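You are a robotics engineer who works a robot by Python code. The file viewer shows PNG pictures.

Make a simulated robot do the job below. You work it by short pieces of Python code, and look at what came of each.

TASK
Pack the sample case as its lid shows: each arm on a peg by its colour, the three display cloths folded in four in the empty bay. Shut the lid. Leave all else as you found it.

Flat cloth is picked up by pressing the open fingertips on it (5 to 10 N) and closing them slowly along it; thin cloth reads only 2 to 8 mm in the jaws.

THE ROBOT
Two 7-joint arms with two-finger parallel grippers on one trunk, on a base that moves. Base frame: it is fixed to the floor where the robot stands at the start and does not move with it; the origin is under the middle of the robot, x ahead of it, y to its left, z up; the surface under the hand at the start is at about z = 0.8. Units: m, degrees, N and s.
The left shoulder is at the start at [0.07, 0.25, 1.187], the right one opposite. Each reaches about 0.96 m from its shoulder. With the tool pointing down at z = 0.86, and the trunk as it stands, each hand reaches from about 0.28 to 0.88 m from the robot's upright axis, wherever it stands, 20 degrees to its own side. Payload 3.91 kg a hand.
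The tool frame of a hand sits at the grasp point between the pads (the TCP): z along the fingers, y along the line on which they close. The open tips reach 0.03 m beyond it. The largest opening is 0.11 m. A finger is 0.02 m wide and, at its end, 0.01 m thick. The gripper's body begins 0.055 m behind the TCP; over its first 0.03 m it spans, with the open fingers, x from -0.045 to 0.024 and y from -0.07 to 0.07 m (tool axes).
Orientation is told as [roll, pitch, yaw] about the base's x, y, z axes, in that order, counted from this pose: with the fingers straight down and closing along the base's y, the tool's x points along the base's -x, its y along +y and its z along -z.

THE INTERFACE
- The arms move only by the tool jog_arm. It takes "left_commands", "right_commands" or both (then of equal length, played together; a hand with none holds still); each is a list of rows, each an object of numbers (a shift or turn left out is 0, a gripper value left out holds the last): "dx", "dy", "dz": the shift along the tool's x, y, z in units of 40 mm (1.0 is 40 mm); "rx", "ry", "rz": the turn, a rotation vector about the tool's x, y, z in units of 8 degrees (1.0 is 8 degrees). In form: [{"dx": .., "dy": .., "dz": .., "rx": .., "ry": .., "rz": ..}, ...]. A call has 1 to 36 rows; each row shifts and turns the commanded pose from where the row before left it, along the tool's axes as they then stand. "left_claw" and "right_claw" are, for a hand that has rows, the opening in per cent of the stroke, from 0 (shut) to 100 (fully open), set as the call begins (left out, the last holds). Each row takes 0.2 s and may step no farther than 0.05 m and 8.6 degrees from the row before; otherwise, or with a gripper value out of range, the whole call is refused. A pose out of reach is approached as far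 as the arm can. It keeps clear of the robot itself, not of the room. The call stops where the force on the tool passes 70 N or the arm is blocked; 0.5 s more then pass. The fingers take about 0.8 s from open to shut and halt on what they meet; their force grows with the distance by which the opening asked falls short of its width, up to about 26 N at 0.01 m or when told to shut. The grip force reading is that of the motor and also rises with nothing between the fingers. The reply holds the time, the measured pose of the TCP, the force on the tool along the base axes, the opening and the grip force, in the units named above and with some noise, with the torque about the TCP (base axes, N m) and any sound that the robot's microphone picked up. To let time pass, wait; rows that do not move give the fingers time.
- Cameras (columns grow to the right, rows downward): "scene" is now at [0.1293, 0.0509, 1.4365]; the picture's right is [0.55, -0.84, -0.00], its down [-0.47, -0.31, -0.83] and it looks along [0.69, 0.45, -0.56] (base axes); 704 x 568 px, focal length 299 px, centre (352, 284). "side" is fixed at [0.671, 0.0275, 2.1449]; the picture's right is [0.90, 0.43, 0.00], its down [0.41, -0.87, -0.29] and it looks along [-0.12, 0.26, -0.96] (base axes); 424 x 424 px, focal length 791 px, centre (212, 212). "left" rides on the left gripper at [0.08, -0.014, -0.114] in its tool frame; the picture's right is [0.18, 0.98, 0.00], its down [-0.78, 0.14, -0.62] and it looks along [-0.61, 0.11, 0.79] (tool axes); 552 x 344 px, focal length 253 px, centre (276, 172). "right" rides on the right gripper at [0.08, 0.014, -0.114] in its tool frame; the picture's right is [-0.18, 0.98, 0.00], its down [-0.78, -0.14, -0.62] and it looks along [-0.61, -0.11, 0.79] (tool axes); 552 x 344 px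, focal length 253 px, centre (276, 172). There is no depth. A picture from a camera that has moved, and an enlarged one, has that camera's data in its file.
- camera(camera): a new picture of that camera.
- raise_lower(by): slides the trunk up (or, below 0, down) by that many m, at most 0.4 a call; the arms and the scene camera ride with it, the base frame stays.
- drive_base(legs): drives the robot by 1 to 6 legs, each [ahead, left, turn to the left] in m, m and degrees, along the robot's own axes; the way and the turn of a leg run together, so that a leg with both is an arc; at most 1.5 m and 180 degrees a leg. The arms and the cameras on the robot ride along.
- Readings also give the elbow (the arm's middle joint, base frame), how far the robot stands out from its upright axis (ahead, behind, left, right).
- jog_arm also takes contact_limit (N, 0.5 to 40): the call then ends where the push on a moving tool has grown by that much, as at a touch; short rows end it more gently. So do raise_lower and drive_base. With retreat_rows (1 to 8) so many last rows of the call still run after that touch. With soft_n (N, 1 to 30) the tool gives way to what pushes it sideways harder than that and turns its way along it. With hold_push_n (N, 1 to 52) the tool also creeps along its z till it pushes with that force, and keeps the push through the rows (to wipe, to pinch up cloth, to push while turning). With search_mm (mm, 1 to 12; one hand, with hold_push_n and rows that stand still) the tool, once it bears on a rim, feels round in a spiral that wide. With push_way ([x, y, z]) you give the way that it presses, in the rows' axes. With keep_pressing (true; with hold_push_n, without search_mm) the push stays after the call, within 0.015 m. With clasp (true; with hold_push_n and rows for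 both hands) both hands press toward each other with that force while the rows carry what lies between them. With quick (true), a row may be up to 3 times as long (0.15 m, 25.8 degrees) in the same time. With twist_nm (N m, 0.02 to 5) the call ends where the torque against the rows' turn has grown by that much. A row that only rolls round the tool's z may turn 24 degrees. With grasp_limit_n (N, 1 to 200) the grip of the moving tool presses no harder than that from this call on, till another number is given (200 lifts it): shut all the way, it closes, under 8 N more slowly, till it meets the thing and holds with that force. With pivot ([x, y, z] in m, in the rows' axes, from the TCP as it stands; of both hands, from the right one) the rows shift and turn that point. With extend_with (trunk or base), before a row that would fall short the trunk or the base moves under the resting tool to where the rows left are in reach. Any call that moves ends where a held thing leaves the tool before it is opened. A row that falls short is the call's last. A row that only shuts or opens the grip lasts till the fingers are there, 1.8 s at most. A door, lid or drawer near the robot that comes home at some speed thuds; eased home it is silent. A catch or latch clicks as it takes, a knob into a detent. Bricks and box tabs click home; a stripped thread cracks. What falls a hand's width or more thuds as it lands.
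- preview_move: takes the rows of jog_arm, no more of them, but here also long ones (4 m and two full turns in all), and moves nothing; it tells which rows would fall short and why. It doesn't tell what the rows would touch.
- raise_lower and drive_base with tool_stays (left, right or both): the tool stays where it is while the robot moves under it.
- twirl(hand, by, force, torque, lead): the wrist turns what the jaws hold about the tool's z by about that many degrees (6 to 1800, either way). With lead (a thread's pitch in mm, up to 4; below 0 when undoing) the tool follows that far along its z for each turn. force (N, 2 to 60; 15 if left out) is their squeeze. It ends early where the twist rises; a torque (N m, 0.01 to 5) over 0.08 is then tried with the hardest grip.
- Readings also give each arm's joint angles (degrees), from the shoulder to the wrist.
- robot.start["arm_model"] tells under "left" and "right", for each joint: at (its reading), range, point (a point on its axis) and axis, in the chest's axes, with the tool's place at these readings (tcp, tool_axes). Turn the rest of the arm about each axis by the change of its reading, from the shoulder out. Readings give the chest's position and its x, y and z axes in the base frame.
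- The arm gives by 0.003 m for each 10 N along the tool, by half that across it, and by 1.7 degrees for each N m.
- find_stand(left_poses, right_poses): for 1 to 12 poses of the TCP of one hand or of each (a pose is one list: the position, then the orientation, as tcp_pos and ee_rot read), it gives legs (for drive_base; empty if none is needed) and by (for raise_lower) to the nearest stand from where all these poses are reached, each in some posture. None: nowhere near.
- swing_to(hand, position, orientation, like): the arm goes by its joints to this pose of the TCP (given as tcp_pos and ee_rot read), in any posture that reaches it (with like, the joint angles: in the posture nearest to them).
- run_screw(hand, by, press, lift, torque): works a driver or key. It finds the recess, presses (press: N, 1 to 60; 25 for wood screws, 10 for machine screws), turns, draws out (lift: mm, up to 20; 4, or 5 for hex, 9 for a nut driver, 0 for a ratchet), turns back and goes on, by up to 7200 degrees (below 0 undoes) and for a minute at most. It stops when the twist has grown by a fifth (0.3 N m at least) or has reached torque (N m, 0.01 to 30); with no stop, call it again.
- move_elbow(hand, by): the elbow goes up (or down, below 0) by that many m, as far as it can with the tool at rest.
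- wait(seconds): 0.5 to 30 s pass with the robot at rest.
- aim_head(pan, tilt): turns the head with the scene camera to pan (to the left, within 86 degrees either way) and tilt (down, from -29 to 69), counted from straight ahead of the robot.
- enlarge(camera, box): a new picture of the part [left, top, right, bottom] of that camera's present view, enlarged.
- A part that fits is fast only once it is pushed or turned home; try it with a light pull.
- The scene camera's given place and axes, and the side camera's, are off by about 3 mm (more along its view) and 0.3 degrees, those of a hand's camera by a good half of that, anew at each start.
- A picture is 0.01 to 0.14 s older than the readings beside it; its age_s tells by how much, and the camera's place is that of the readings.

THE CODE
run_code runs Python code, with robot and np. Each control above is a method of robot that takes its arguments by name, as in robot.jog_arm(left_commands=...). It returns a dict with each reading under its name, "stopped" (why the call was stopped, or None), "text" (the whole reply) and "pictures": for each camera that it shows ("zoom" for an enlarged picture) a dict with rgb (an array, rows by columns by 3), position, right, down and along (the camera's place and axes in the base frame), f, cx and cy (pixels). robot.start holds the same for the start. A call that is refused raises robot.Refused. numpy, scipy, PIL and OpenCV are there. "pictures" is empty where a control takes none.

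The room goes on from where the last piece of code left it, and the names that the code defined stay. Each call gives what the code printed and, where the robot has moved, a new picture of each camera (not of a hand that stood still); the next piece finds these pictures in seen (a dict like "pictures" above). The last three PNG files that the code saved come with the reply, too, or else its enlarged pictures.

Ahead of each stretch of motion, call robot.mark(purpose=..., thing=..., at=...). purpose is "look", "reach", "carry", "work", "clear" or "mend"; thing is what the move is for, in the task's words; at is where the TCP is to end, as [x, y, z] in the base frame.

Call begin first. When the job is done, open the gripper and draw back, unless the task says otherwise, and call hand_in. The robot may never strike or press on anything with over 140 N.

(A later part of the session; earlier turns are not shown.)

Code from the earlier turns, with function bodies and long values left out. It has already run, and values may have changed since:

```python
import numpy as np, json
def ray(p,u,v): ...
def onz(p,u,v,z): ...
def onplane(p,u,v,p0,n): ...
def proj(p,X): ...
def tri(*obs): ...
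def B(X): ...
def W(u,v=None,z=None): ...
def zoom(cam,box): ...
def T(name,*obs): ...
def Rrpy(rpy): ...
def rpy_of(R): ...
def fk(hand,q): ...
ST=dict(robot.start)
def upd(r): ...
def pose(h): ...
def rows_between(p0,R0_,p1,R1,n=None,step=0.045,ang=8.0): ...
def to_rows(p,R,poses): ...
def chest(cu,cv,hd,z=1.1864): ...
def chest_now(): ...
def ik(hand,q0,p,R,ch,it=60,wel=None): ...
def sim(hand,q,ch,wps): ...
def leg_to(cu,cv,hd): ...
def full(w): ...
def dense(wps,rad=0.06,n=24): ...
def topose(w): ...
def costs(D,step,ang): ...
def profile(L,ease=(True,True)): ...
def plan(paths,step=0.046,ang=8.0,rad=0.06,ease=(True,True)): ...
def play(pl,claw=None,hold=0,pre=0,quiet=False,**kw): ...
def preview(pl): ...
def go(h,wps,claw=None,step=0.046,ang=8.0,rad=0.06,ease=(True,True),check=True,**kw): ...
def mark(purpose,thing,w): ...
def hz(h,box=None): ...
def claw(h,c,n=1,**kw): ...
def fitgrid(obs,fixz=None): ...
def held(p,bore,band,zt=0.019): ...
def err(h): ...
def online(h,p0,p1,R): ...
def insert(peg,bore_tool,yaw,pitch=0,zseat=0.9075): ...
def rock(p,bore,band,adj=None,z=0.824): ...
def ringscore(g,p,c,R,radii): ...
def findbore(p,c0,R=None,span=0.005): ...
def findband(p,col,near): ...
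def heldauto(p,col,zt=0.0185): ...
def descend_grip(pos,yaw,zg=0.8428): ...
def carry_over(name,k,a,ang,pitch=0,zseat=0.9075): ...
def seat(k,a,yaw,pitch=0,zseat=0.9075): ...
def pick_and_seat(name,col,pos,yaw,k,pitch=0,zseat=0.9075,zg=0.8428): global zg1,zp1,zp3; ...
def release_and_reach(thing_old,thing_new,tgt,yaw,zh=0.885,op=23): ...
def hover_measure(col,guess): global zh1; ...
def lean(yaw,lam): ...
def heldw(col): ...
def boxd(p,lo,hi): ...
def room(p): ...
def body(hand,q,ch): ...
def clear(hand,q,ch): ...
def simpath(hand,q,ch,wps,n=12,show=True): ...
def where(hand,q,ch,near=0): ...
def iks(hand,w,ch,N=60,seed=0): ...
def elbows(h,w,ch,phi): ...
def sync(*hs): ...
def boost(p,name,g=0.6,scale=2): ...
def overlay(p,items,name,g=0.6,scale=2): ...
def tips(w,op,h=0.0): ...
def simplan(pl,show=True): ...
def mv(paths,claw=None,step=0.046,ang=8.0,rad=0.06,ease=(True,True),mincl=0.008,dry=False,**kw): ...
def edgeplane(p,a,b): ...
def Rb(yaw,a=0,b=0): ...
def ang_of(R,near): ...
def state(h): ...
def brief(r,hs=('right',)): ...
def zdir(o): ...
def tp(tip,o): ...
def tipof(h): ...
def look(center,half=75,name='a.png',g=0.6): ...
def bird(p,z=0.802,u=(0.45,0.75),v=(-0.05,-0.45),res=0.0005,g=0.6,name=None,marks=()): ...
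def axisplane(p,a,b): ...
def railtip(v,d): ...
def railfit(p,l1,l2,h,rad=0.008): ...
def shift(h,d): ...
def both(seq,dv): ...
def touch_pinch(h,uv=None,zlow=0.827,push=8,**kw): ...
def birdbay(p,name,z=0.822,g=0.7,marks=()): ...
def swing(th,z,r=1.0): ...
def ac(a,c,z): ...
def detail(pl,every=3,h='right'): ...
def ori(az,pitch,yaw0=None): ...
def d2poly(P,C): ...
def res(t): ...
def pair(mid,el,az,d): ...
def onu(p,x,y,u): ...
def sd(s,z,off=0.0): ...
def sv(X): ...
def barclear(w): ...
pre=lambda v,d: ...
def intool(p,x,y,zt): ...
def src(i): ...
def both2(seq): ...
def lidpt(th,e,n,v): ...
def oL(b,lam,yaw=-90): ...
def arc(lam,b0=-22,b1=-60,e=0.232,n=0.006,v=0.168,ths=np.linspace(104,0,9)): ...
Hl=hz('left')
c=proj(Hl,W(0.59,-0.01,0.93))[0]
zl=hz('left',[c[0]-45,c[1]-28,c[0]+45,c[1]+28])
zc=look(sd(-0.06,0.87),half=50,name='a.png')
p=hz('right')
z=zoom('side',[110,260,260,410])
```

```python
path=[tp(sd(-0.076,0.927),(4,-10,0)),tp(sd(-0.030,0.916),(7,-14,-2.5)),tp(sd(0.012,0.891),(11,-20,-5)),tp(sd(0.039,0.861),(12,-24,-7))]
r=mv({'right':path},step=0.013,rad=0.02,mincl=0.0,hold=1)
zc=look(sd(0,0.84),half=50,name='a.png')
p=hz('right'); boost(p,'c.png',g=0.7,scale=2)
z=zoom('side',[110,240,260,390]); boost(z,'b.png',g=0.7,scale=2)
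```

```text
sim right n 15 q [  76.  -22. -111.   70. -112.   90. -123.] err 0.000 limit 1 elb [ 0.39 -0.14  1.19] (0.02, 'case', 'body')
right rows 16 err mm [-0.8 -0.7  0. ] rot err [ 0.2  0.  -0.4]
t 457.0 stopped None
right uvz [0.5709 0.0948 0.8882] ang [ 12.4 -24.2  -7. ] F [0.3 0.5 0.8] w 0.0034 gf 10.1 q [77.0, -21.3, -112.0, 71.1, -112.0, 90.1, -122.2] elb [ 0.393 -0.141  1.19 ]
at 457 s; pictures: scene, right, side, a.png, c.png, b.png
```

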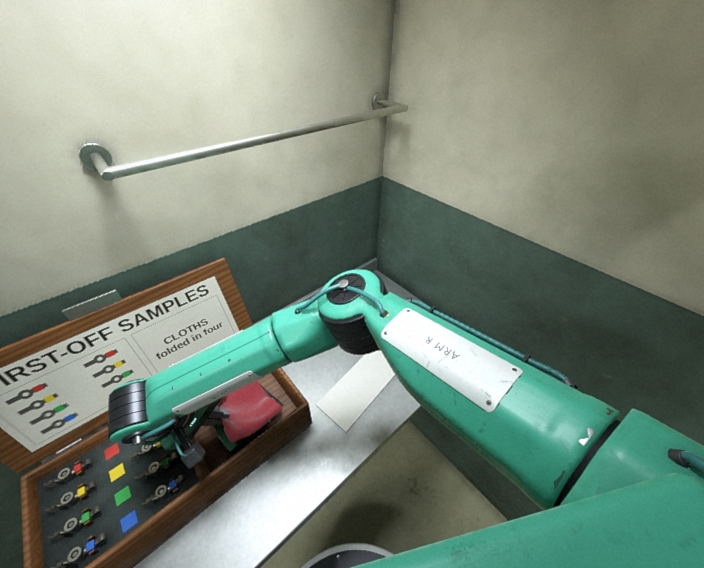

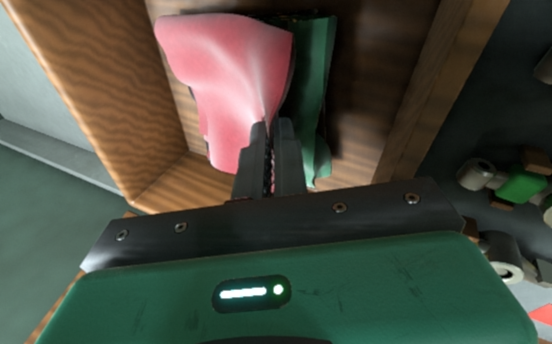

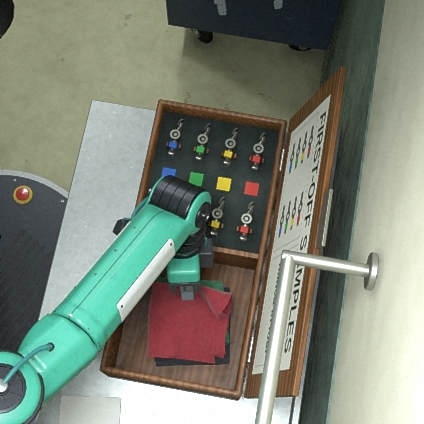

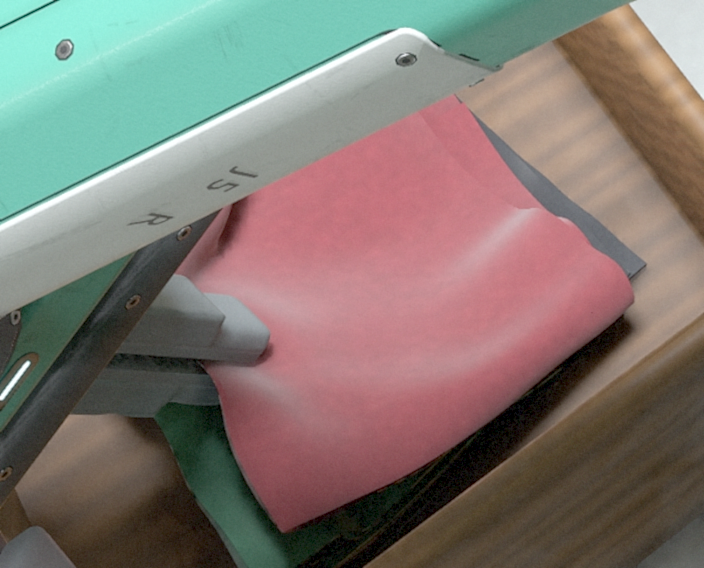

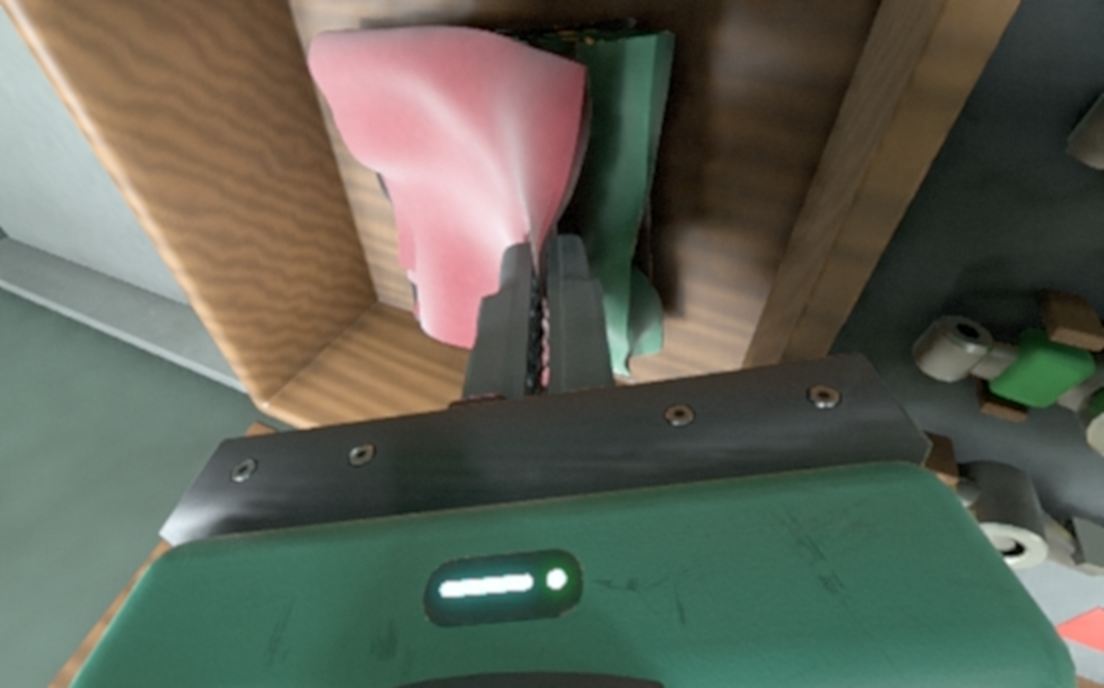

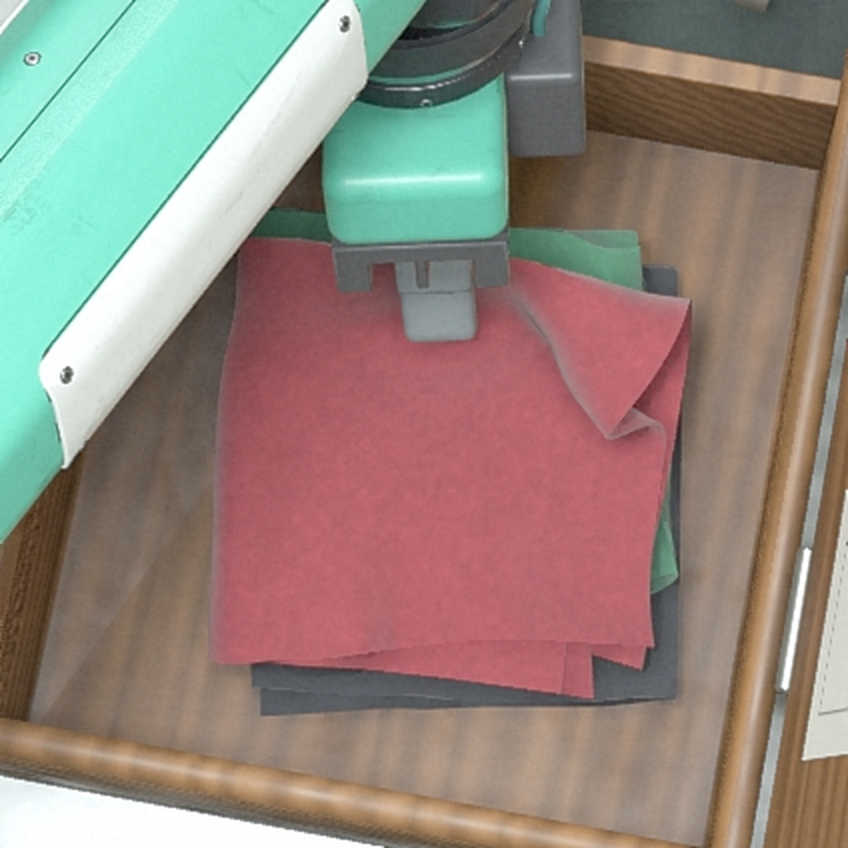

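```python
sync('right'); tr=tipof('right'); o=tuple(state('right')[3:]); zd=zdir(o)
path=[tp(tr-0.012*zd,(12,-23,-7)),tp(tr-0.03*zd+[0,0,0.012],(10,-18,-6)),tp(tr+[0,0.004,0.078],(2,-8,-5))]
mark('clear','red display cloth',path[-1])
print([barclear(w)['div'] for w in path])
pl=mv({'right':path},step=0.014,rad=0.015,dry=True)
r=claw('right',22,n=1)
r=mv({'right':path},step=0.014,rad=0.015,mincl=0.0)
zc=look(sd(0,0.84),half=50,name='a.png')
p=hz('right'); boost(p,'c.png',g=0.7,scale=2)
z=zoom('side',[110,240,260,390]); boost(z,'b.png',g=0.7,scale=2)
```

```text
[0.0245, 0.0313, 0.0712]
sim right n 8 q [  80.  -12.  -99.   81. -106.   87. -116.] err 0.000 limit 2 elb [ 0.39 -0.21  1.21] (0.026, 'case', 'body')
t 457.6 stopped None
right uvz [0.5708 0.095  0.8882] ang [ 12.5 -24.3  -7. ] F [0.3 0.8 0.9] w 0.0243 gf 0.2 q [77.0, -21.3, -112.0, 71.0, -111.9, 90.1, -122.2] elb [ 0.393 -0.141  1.19 ]
sim right n 8 q [  80.  -12.  -99.   81. -106.   87. -116.] err 0.000 limit 2 elb [ 0.39 -0.21  1.21] (0.026, 'case', 'body')
right rows 8 err mm [-0.3 -0.8  0.5] rot err [-0.3 -0.1  0.3]
t 459.6 stopped None
right uvz [0.5715 0.0899 0.9692] ang [ 1.7 -7.7 -5. ] F [0.4 0.2 0.5] w 0.0243 gf 0.1 q [80.2, -11.0, -98.3, 82.4, -106.7, 87.5, -114.6] elb [ 0.386 -0.213  1.211]
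at 460 s; pictures: scene, right, side, a.png, c.png, b.png
```

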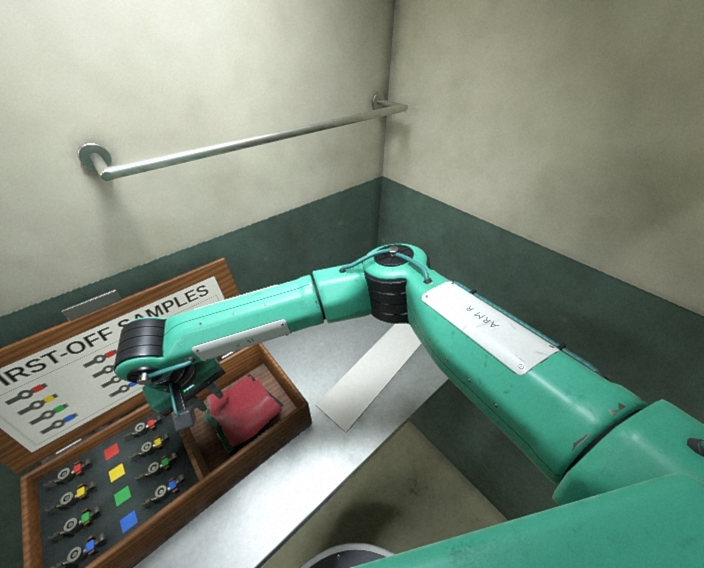

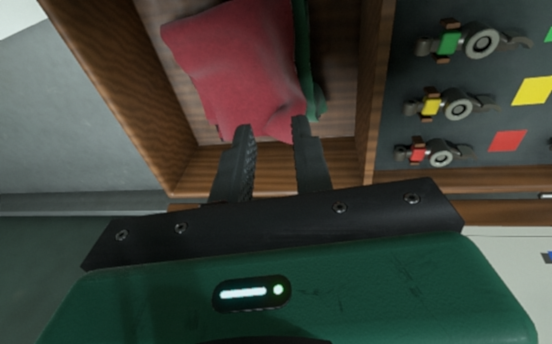

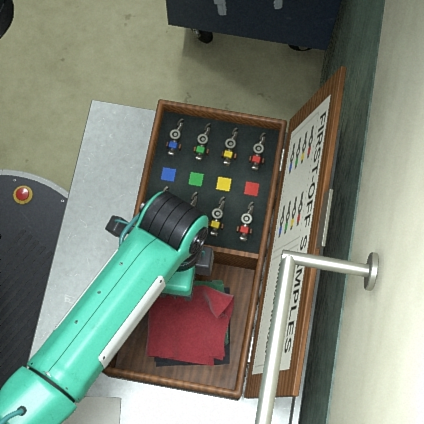

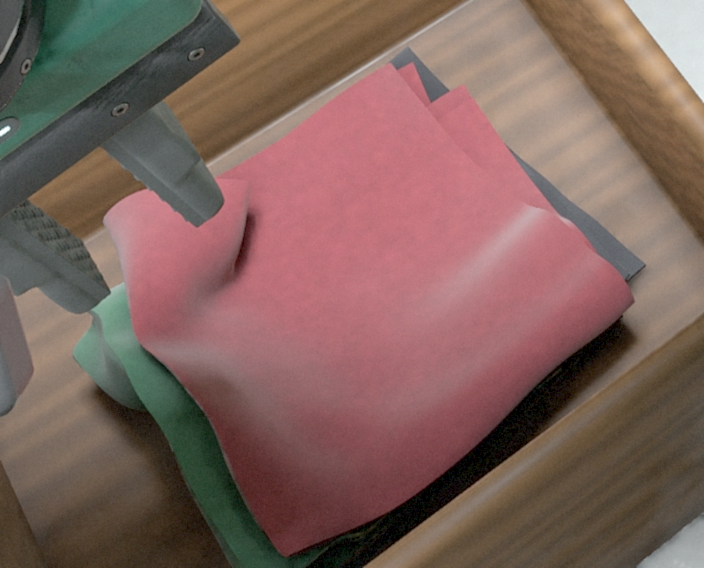

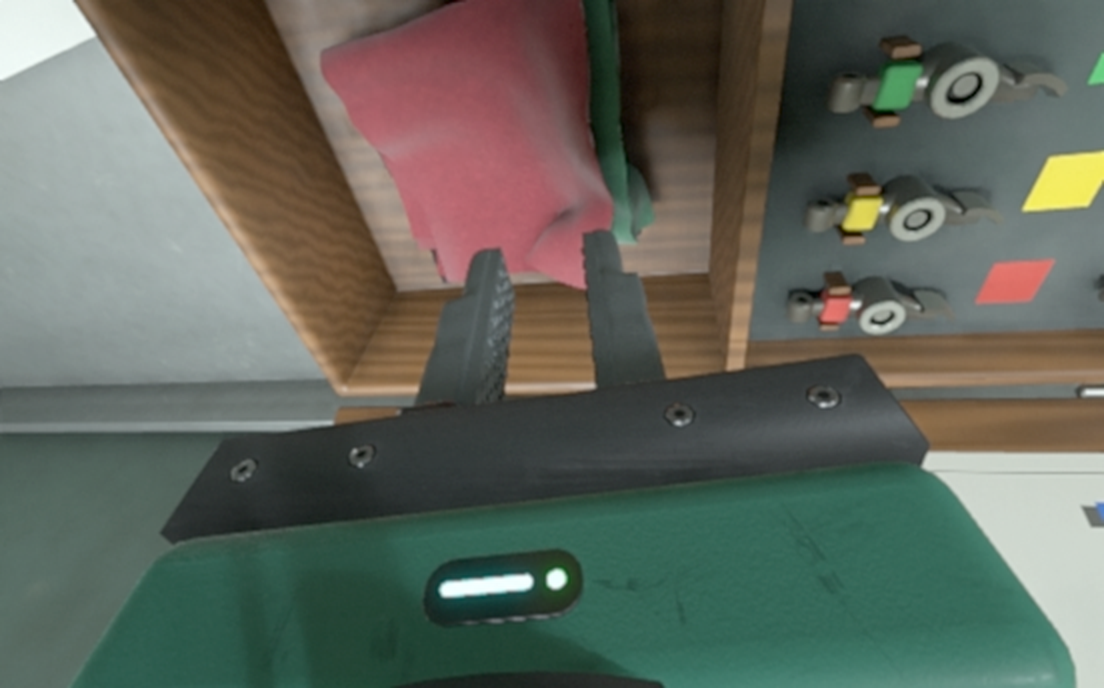

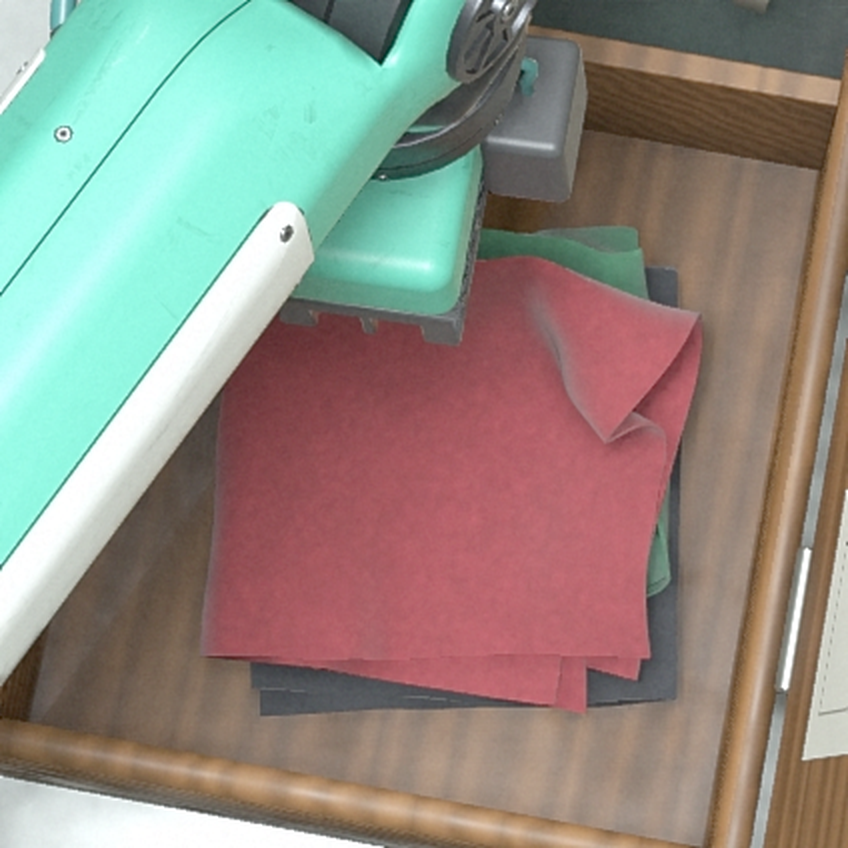

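```python
def T2(n,a,b,c=None):
    obs=[(zc,*a),(z,b[0]/2,b[1]/2)]+([(p,c[0]/2,c[1]/2)] if c else [])
    X,e=tri(*obs);print(n,B(X).round(4),np.round(sv(X),3),np.round(e,4));return B(X)
T2('spine back end',(104,217),(700,314))
T2('pleat tip',(247,181),(610,441))
T2('top corner',(392,63),(651,657))
T2('2nd corner',(414,63),(639,679))
T2('3rd corner',(463,86),(585,712))
T2('front hem corner',(634,300),(203,656))
T2('grey corner',(646,265),(261,714))
T2('grey back corner',(409,47),(677,698))
T2('green spine back',(74,355),(637,228))
T2('cone apex',(141,346),(530,256))
z3=zoom('side',[190,275,245,330]);boost(z3,'b.png',g=0.7,scale=2)
z4=look((0.63,0.085,0.85),half=22,name='a.png',g=0.7)
z5=hz('right',[220,60,350,160]);boost(z5,'c.png',g=0.6,scale=2)
```

```text
spine back end [0.6466 0.0982 0.8566] [0.041 0.073] [0.0013 0.0013]
pleat tip [0.6277 0.0569 0.8574] [0.004 0.047] [0.0012 0.0012]
top corner [ 0.65   -0.0006  0.8394] [-0.057  0.059] [0.0021 0.0021]
2nd corner [ 0.6477 -0.007   0.8353] [-0.063  0.056] [0.0021 0.0021]
3rd corner [ 0.6341 -0.0177  0.8258] [-0.071  0.04 ] [0.0016 0.0016]
front hem corner [ 0.522  -0.0232  0.8318] [-0.057 -0.071] [0.0018 0.0018]
grey corner [ 0.5402 -0.0349  0.8121] [-0.071 -0.055] [0.0021 0.0021]
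grey back corner [ 0.6596 -0.0094  0.8286] [-0.067  0.067] [0.002 0.002]
green spine back [0.6234 0.1247 0.8325] [0.071 0.055] [0.0015 0.0015]
cone apex [0.5949 0.1052 0.8596] [0.057 0.023] [0.0014 0.0014]
at 460 s; pictures: b.png, a.png, c.png
```

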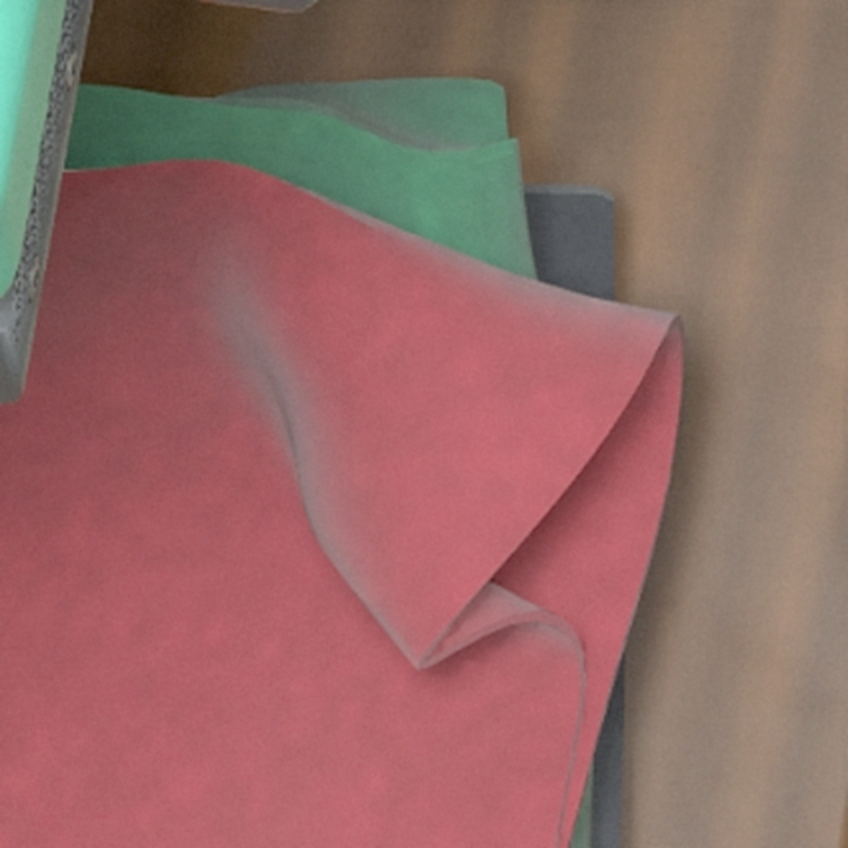

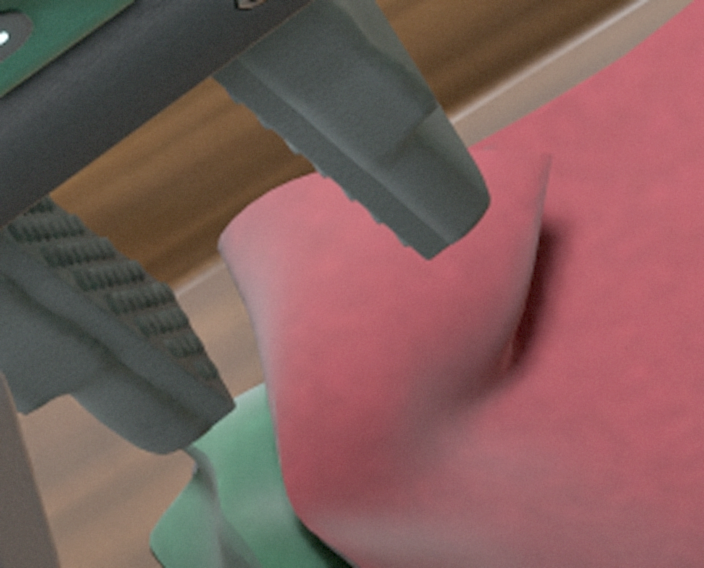

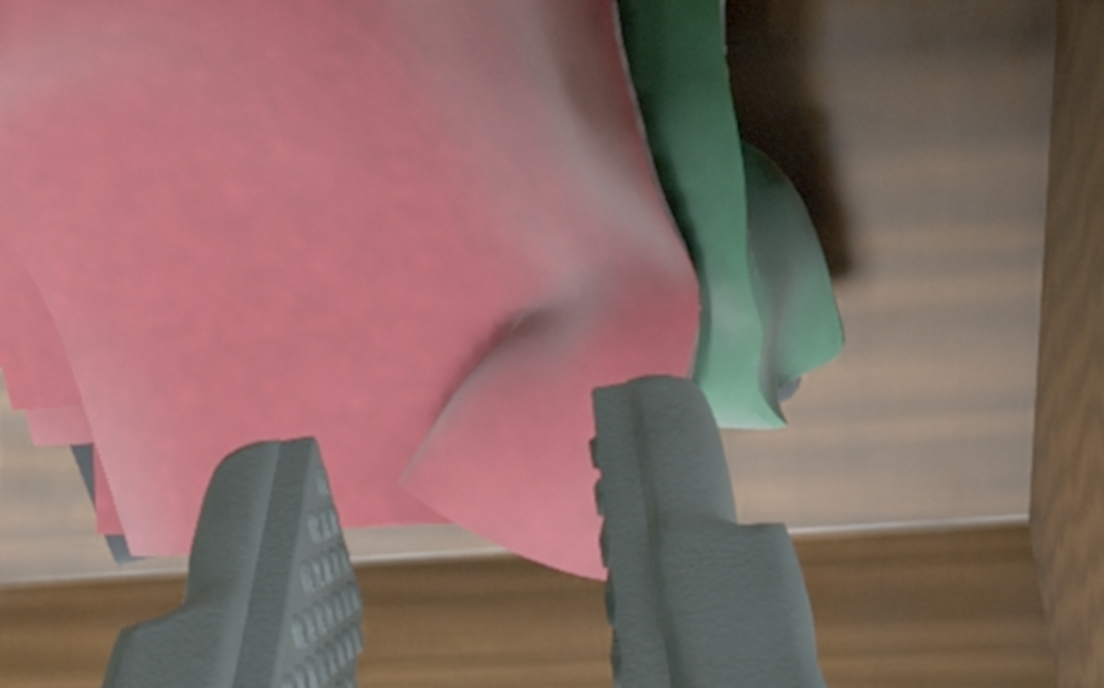

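```python
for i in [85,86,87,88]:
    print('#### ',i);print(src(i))
T('pleat tip',(z4,547,154),(z5,402/2,483/2))
T('pleat tip',(z3,422/2,667/2),(z5,402/2,483/2))
T('pleat tip',(z3,422/2,667/2),(z4,547,154))
T('pleat root',(z4,512,360),(z5,520/2,322/2))
T('spine mid',(z4,300,515),(z5,697/2,290/2))
T('green spine',(z4,152,543),(z5,843/2,345/2))
```

```text
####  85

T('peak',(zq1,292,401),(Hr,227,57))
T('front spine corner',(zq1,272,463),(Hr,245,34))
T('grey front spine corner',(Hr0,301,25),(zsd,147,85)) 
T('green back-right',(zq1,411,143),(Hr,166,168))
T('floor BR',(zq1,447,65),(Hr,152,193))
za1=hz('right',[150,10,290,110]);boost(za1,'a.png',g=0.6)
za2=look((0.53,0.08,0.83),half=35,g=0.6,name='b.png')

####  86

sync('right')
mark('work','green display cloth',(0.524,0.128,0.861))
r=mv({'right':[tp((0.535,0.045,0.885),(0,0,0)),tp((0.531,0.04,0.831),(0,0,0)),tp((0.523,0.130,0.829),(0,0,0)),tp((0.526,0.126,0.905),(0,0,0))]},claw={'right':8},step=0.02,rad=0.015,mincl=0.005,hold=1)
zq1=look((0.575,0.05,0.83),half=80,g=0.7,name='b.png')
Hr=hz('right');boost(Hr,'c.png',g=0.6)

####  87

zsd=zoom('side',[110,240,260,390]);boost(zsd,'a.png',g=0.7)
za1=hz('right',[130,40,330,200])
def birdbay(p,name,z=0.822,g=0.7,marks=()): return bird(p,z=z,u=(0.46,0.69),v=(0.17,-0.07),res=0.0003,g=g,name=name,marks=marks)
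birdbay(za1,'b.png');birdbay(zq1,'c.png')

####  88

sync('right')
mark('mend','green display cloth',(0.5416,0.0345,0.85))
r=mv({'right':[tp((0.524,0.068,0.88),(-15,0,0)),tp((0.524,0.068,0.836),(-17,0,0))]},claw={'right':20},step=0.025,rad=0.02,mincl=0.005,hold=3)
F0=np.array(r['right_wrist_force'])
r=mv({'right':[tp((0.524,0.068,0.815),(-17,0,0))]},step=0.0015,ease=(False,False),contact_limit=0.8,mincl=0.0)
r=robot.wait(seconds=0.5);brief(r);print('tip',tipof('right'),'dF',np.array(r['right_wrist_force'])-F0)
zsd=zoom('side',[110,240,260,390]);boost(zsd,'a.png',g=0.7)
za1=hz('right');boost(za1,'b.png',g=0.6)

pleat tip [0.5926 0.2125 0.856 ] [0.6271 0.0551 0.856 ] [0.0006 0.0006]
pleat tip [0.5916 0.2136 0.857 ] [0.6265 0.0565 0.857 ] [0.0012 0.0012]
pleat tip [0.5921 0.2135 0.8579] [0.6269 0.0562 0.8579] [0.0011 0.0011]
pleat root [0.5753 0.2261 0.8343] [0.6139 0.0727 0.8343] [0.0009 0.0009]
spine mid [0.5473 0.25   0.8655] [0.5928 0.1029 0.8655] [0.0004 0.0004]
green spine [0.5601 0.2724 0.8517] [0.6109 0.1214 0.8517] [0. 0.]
at 460 s; pictures: none, as the robot has not moved
```

```python
zt=look((0.745,0.168,1.12),half=42,name='a.png',g=0.7)
zs=zoom('side',[295,180,365,255]);boost(zs,'b.png',g=0.8,scale=2)
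zh=hz('left',[250,50,400,190]);boost(zh,'c.png',g=0.7,scale=2)
```

```text
at 460 s; pictures: a.png, b.png, c.png
```

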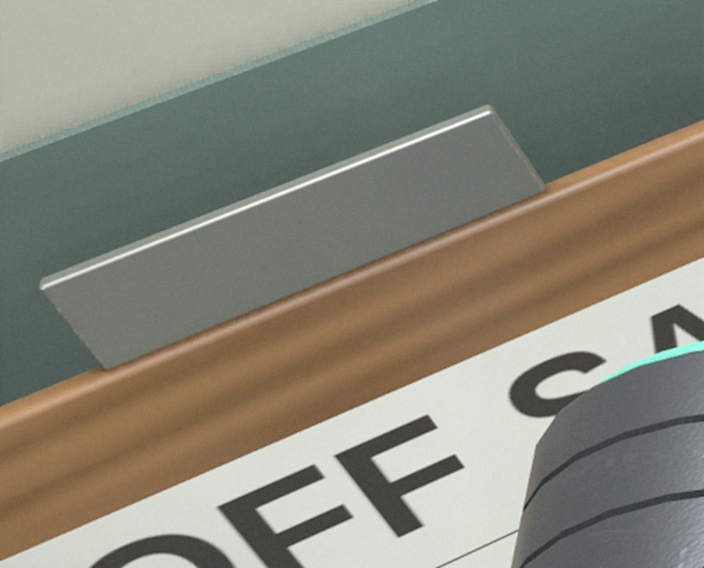

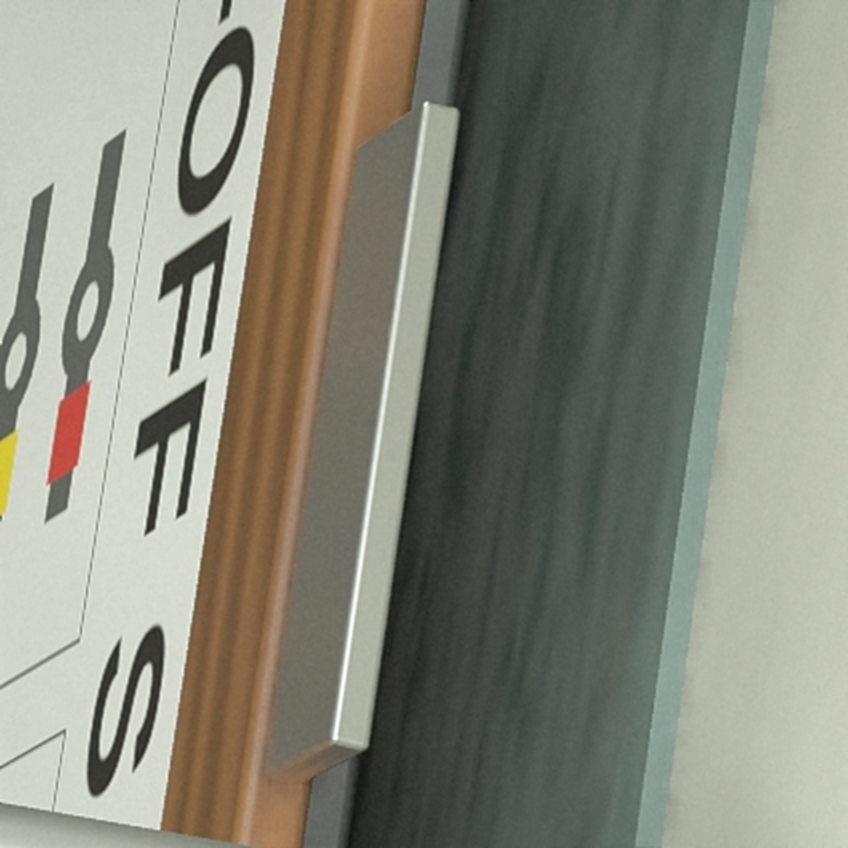

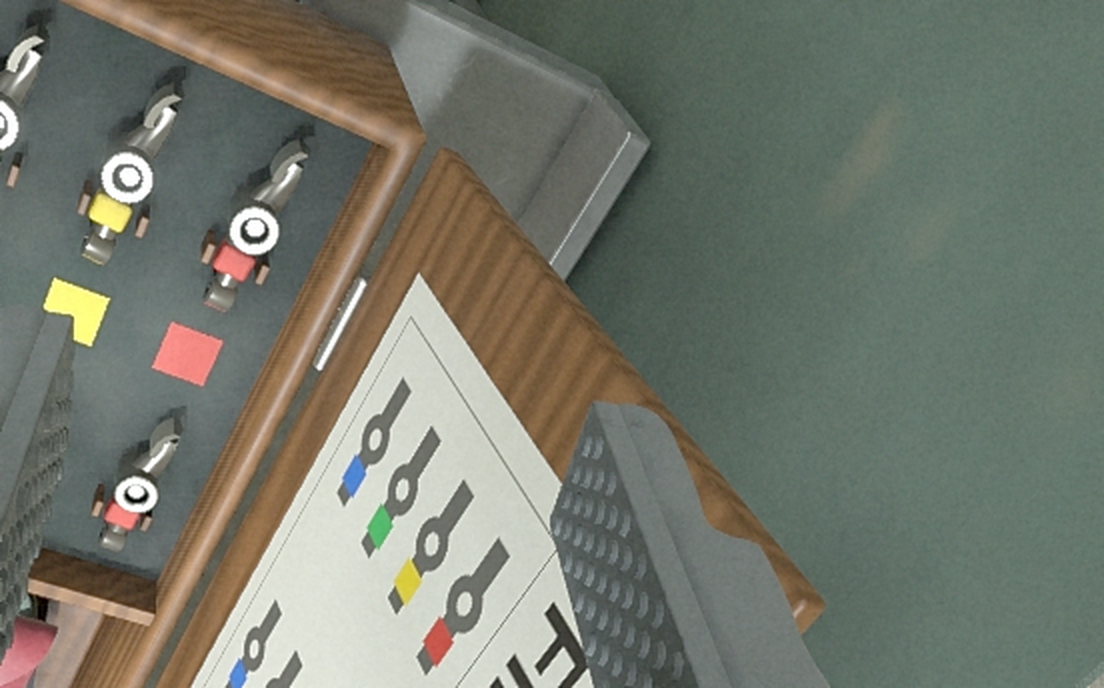

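```python
tl_=B(T('tab top left front',(zt,42,289),(zs,427/2,105/2)));tr_=B(T('tab top right front',(zt,491,111),(zs,336/2,742/2)))
T('tab root left',(zt,108,369),(zs,360/2,150/2));T('tab root right',(zt,545,188),(zs,274/2,775/2))
za=look((0.687,0.33,0.90),half=35,name='a.png',g=0.7)
zb=zoom('side',[265,110,305,180]);boost(zb,'b.png',g=0.8,scale=2)
zcc=look((0.687,0.0,0.90),half=35,name='c.png',g=0.7)
```

```text
tab top left front [0.672  0.393  1.1438] [0.7498 0.2096 1.1438] [0.0004 0.0004]
tab top right front [0.6927 0.3166 1.1442] [0.7504 0.1305 1.1442] [0.0008 0.0008]
tab root left [0.667  0.3915 1.1238] [0.7445 0.2095 1.1238] [0.0004 0.0004]
tab root right [0.6882 0.3154 1.1241] [0.7457 0.1305 1.1241] [0.001 0.001]
at 460 s; pictures: a.png, b.png, c.png
```

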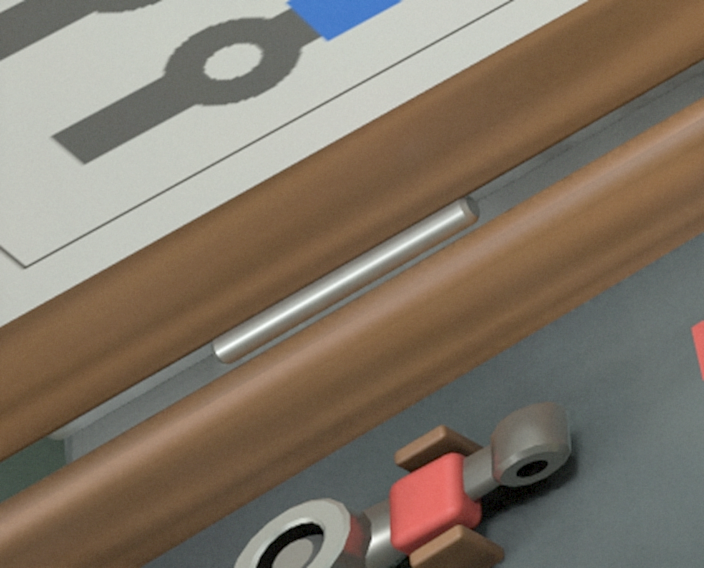

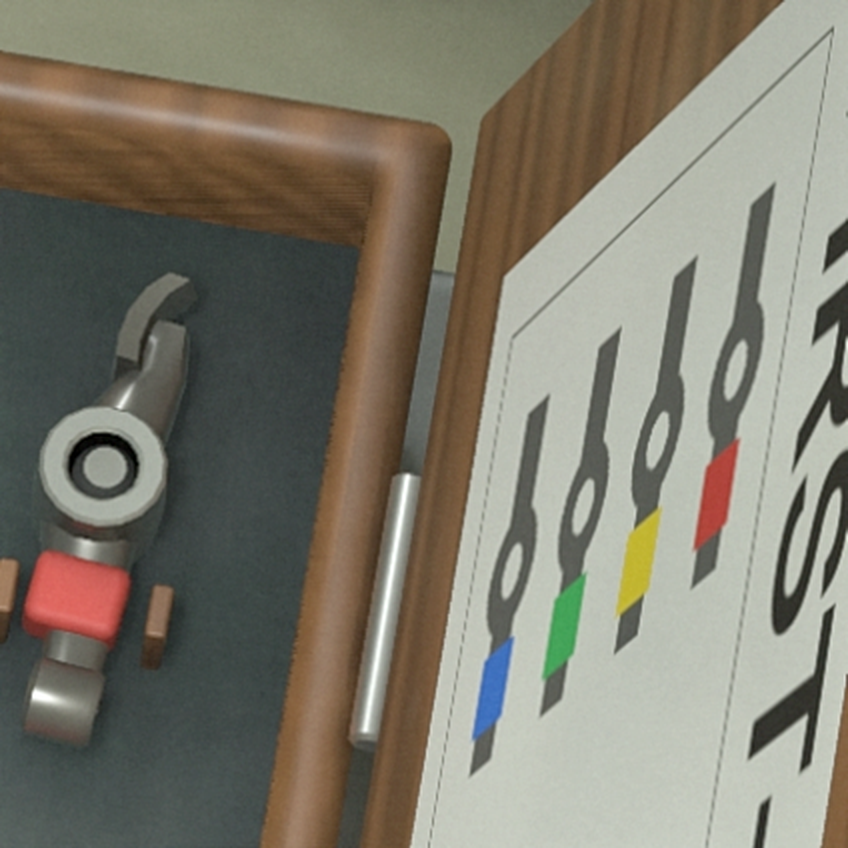

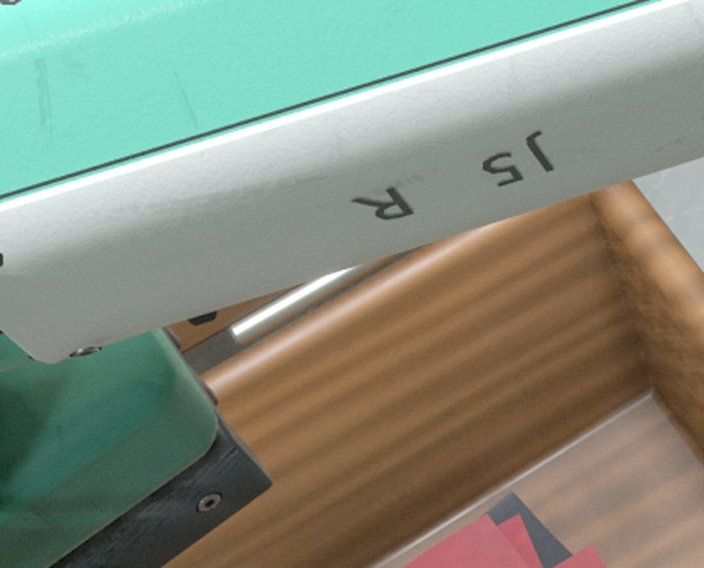

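```python
T('hinge L left end',(za,221,352),(zb,406/2,476/2),(zh,362/2,281/2))
T('hinge L right end',(za,469,209),(zb,366/2,742/2),(zh,318/2,368/2))
T('hinge L left end (scene+side)',(za,221,352),(zb,406/2,476/2))
T('hinge L right end (scene+side)',(za,469,209),(zb,366/2,742/2))
T('hinge R left end',(zcc,235,333),(z,806/2,549/2))
T('lid top left corner',(zh,808/2,606/2),(robot.camera(camera='side')['pictures']['side'],343,68))
zf=look((0.465,-0.06,0.89),half=25,name='a.png',g=0.7)
zg=zoom('side',[85,350,125,390]);boost(zg,'b.png',g=0.8,scale=2)
```

```text
hinge L left end [0.574  0.5124 0.903 ] [0.6853 0.3499 0.903 ] [0.0015 0.0005 0.0011]
hinge L right end [0.5848 0.4749 0.9021] [0.6862 0.311  0.9021] [0.0013 0.0003 0.0011]
hinge L left end (scene+side) [0.5742 0.5114 0.9049] [0.6851 0.349  0.9049] [0.0007 0.0007]
hinge L right end (scene+side) [0.5848 0.4739 0.9041] [0.6859 0.31   0.9041] [0.0004 0.0004]
hinge R left end [0.6573 0.2029 0.9056] [0.6872 0.0295 0.9056] [0.0017 0.0017]
lid top left corner [0.617  0.5795 1.1171] [0.7439 0.4039 1.1171] [0.0002 0.0002]
at 460 s; pictures: a.png, b.png
```

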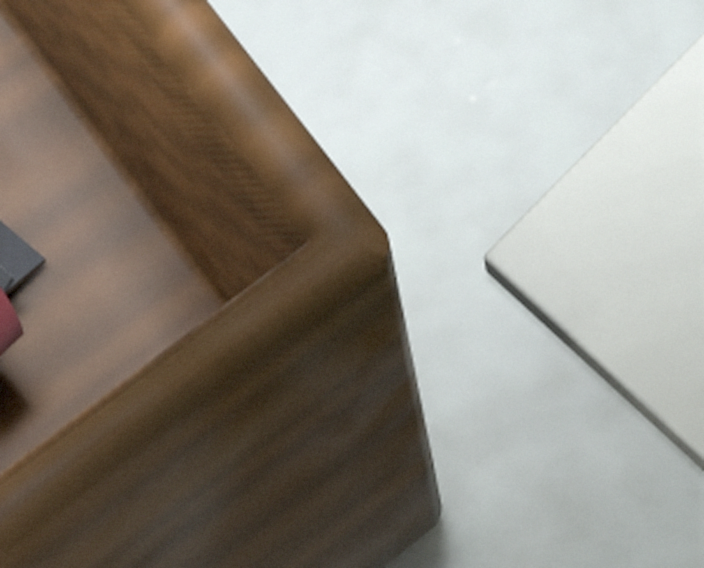

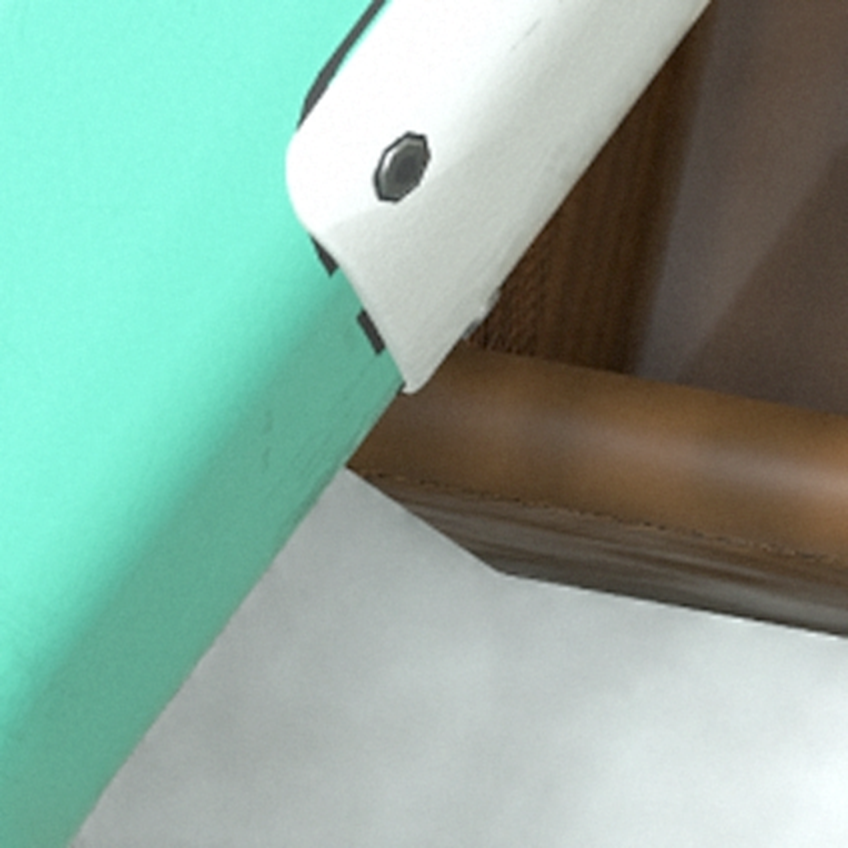

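```python
HG=np.array([0.6865,0.902]);RT=0.248;TH0=104.8;VT=0.158
def bof(th): return -30+(-40+30)*(TH0-th)/TH0
def lof(th): return -15+(-6+15)*(TH0-th)/TH0
def zy(b): t=np.radians(-b);return np.array([np.sin(t),0,-np.cos(t)]),np.array([np.cos(t),0,np.sin(t)])
def backpose(th,w,d=0.011,gap=0.0):
    zb_,yb_=zy(bof(th));return tp(lidpt(th,RT,0.004,VT)+d*zb_-(w/2-gap)*yb_,oL(bof(th),lof(th)))
def frontpose(th,w,d=0.014):
    zb_,yb_=zy(bof(th));return tp(lidpt(th,RT,0.0,VT)+d*zb_+(w/2)*yb_,oL(bof(th),lof(th)))
sync('right')
g0=backpose(TH0,0.034,d=0.010,gap=0.003);o0=g0[3:];z0=zdir(o0);tip0=np.array(g0[:3])+0.03*z0;print(tip0,o0)
pre0=tp(tip0-0.036*z0,o0)
path=[(0.575,0.09,1.04,-15,-3,-8),(0.62,0.115,1.15,-60,9,-22),tp(tip0-0.075*z0,(o0[0]+4,o0[1],o0[2])),pre0]
pl=mv({'right':path},step=0.04,rad=0.05,dry=True);detail(pl,2)
ch=chest_now();q=np.array(ST['right_joint angles'])
for w in pl['right']: q,e,_=ik('right',q,*topose(w),ch)
LIDOPEN=False
A=[pre0,g0]+[backpose(t,0.028) for t in (100,90,80)]+[frontpose(t,0.036) for t in (60,45,30,15,0)]
simpath('right',q,ch,A);LIDOPEN=True
pl2=plan({'right':path+A[1:]},0.06,8,0.01);print(len(pl2['right']),preview(pl2)[:600])
```

```text
[0.7466 0.158  1.1251] (np.float64(-85.95932301929139), np.float64(15.694190418660929), np.float64(-29.28575801305163))
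sim right n 14 q [  83.  -15.  -72.   70. -118.   76.  -41.] err 0.000 limit 8 elb [ 0.4  -0.18  1.24] (0.017, 'rail', 'fore')
0 [0.572 0.09  0.983] [-2. -7. -6.] [  81.  -11.  -97.   83. -106.   88. -112.] arms 0.250 motor fore {}
2 [0.578 0.092 1.033] [-15.  -3.  -8.] [  83.   -9.  -92.   86. -106.   88.  -98.] arms 0.240 upper cam {}
4 [0.589 0.098 1.075] [-29.   1. -12.] [  84.   -8.  -87.   87. -107.   88.  -84.] arms 0.227 upper cam {}
6 [0.604 0.106 1.11 ] [-44.   5. -17.] [  84.   -8.  -83.   88. -110.   87.  -70.] arms 0.218 body cam {}
8 [0.625 0.114 1.147] [-58.   9. -21.] [  85.   -8.  -78.   86. -112.   85.  -58.] arms 0.194 motor cam {}
10 [0.663 0.124 1.185] [-72.  13. -26.] [  85.  -11.  -74.   81. -114.   82.  -48.] arms 0.183 motor cam {}
12 [0.708 0.137 1.192] [-85.  16. -29.] [  84.  -15.  -71.   71. -117.   77.  -41.] arms 0.184 motor cam {'rail': (0.022, 'fore')}
13 [0.715 0.141 1.18 ] [-86.  16. -29.] [  83.  -15.  -72.   70. -118.   76.  -41.] arms 0.181 motor cam {'rail': (0.017, 'fore')}
[  0.73   0.15   1.15 -85.96  15.69 -29.29] [  81.  -18.  -74.   64. -119.   73.  -43.] err 0.000 elb [ 0.4  -0.17  1.23] (0.012, 'rail', 'fore')
[  0.71   0.15   1.15 -86.01  15.29 -29.77] [  81.  -16.  -74.   70. -120.   74.  -39.] err 0.000 elb [ 0.39 -0.18  1.23] (0.014, 'rail', 'fore')
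[  0.67   0.15   1.16 -86.12  14.43 -30.78] [  81.  -13.  -75.   81. -122.   78.  -32.] err 0.000 elb [ 0.39 -0.2   1.22] (0.032, 'rail', 'fore')
[  0.63   0.15   1.15 -86.25  13.57 -31.8 ] [  80.  -10.  -76.   91. -125.   81.  -25.] err 0.000 elb [ 0.38 -0.22  1.22] (0.074, 'rail', 'fore')
[  0.57   0.15   1.14 -86.55  11.84 -33.82] [  79.   -8.  -79.  102. -129.   85.  -16.] err 0.000 elb [ 0.38 -0.23  1.21] (0.113, 'rail', 'body')
[  0.52   0.15   1.1  -86.82  10.53 -35.33] [  76.   -6.  -85.  111. -135.   88.   -9.] err 0.000 elb [ 0.37 -0.24  1.18] (0.165, 'rail', 'body')
[  0.48   0.15   1.05 -87.11   9.2  -36.84] [  72.   -5.  -92.  117. -144.   89.   -2.] err 0.000 elb [ 0.36 -0.24  1.16] (0.174, 'case', 'body')
[  0.45   0.15   0.99 -87.45   7.87 -38.35] [  67.   -5. -100.  117. -153.   89.    2.] err 0.000 elb [ 0.35 -0.24  1.12] (0.131, 'case', 'body')
[  0.44   0.15   0.93 -87.81   6.51 -39.84] [  63.   -5. -108.  114. -161.   86.    5.] err 0.000 elb [ 0.34 -0.23  1.09] (0.085, 'case', 'motor')
22 every row is in reach
at 460 s; pictures: scene, side
```

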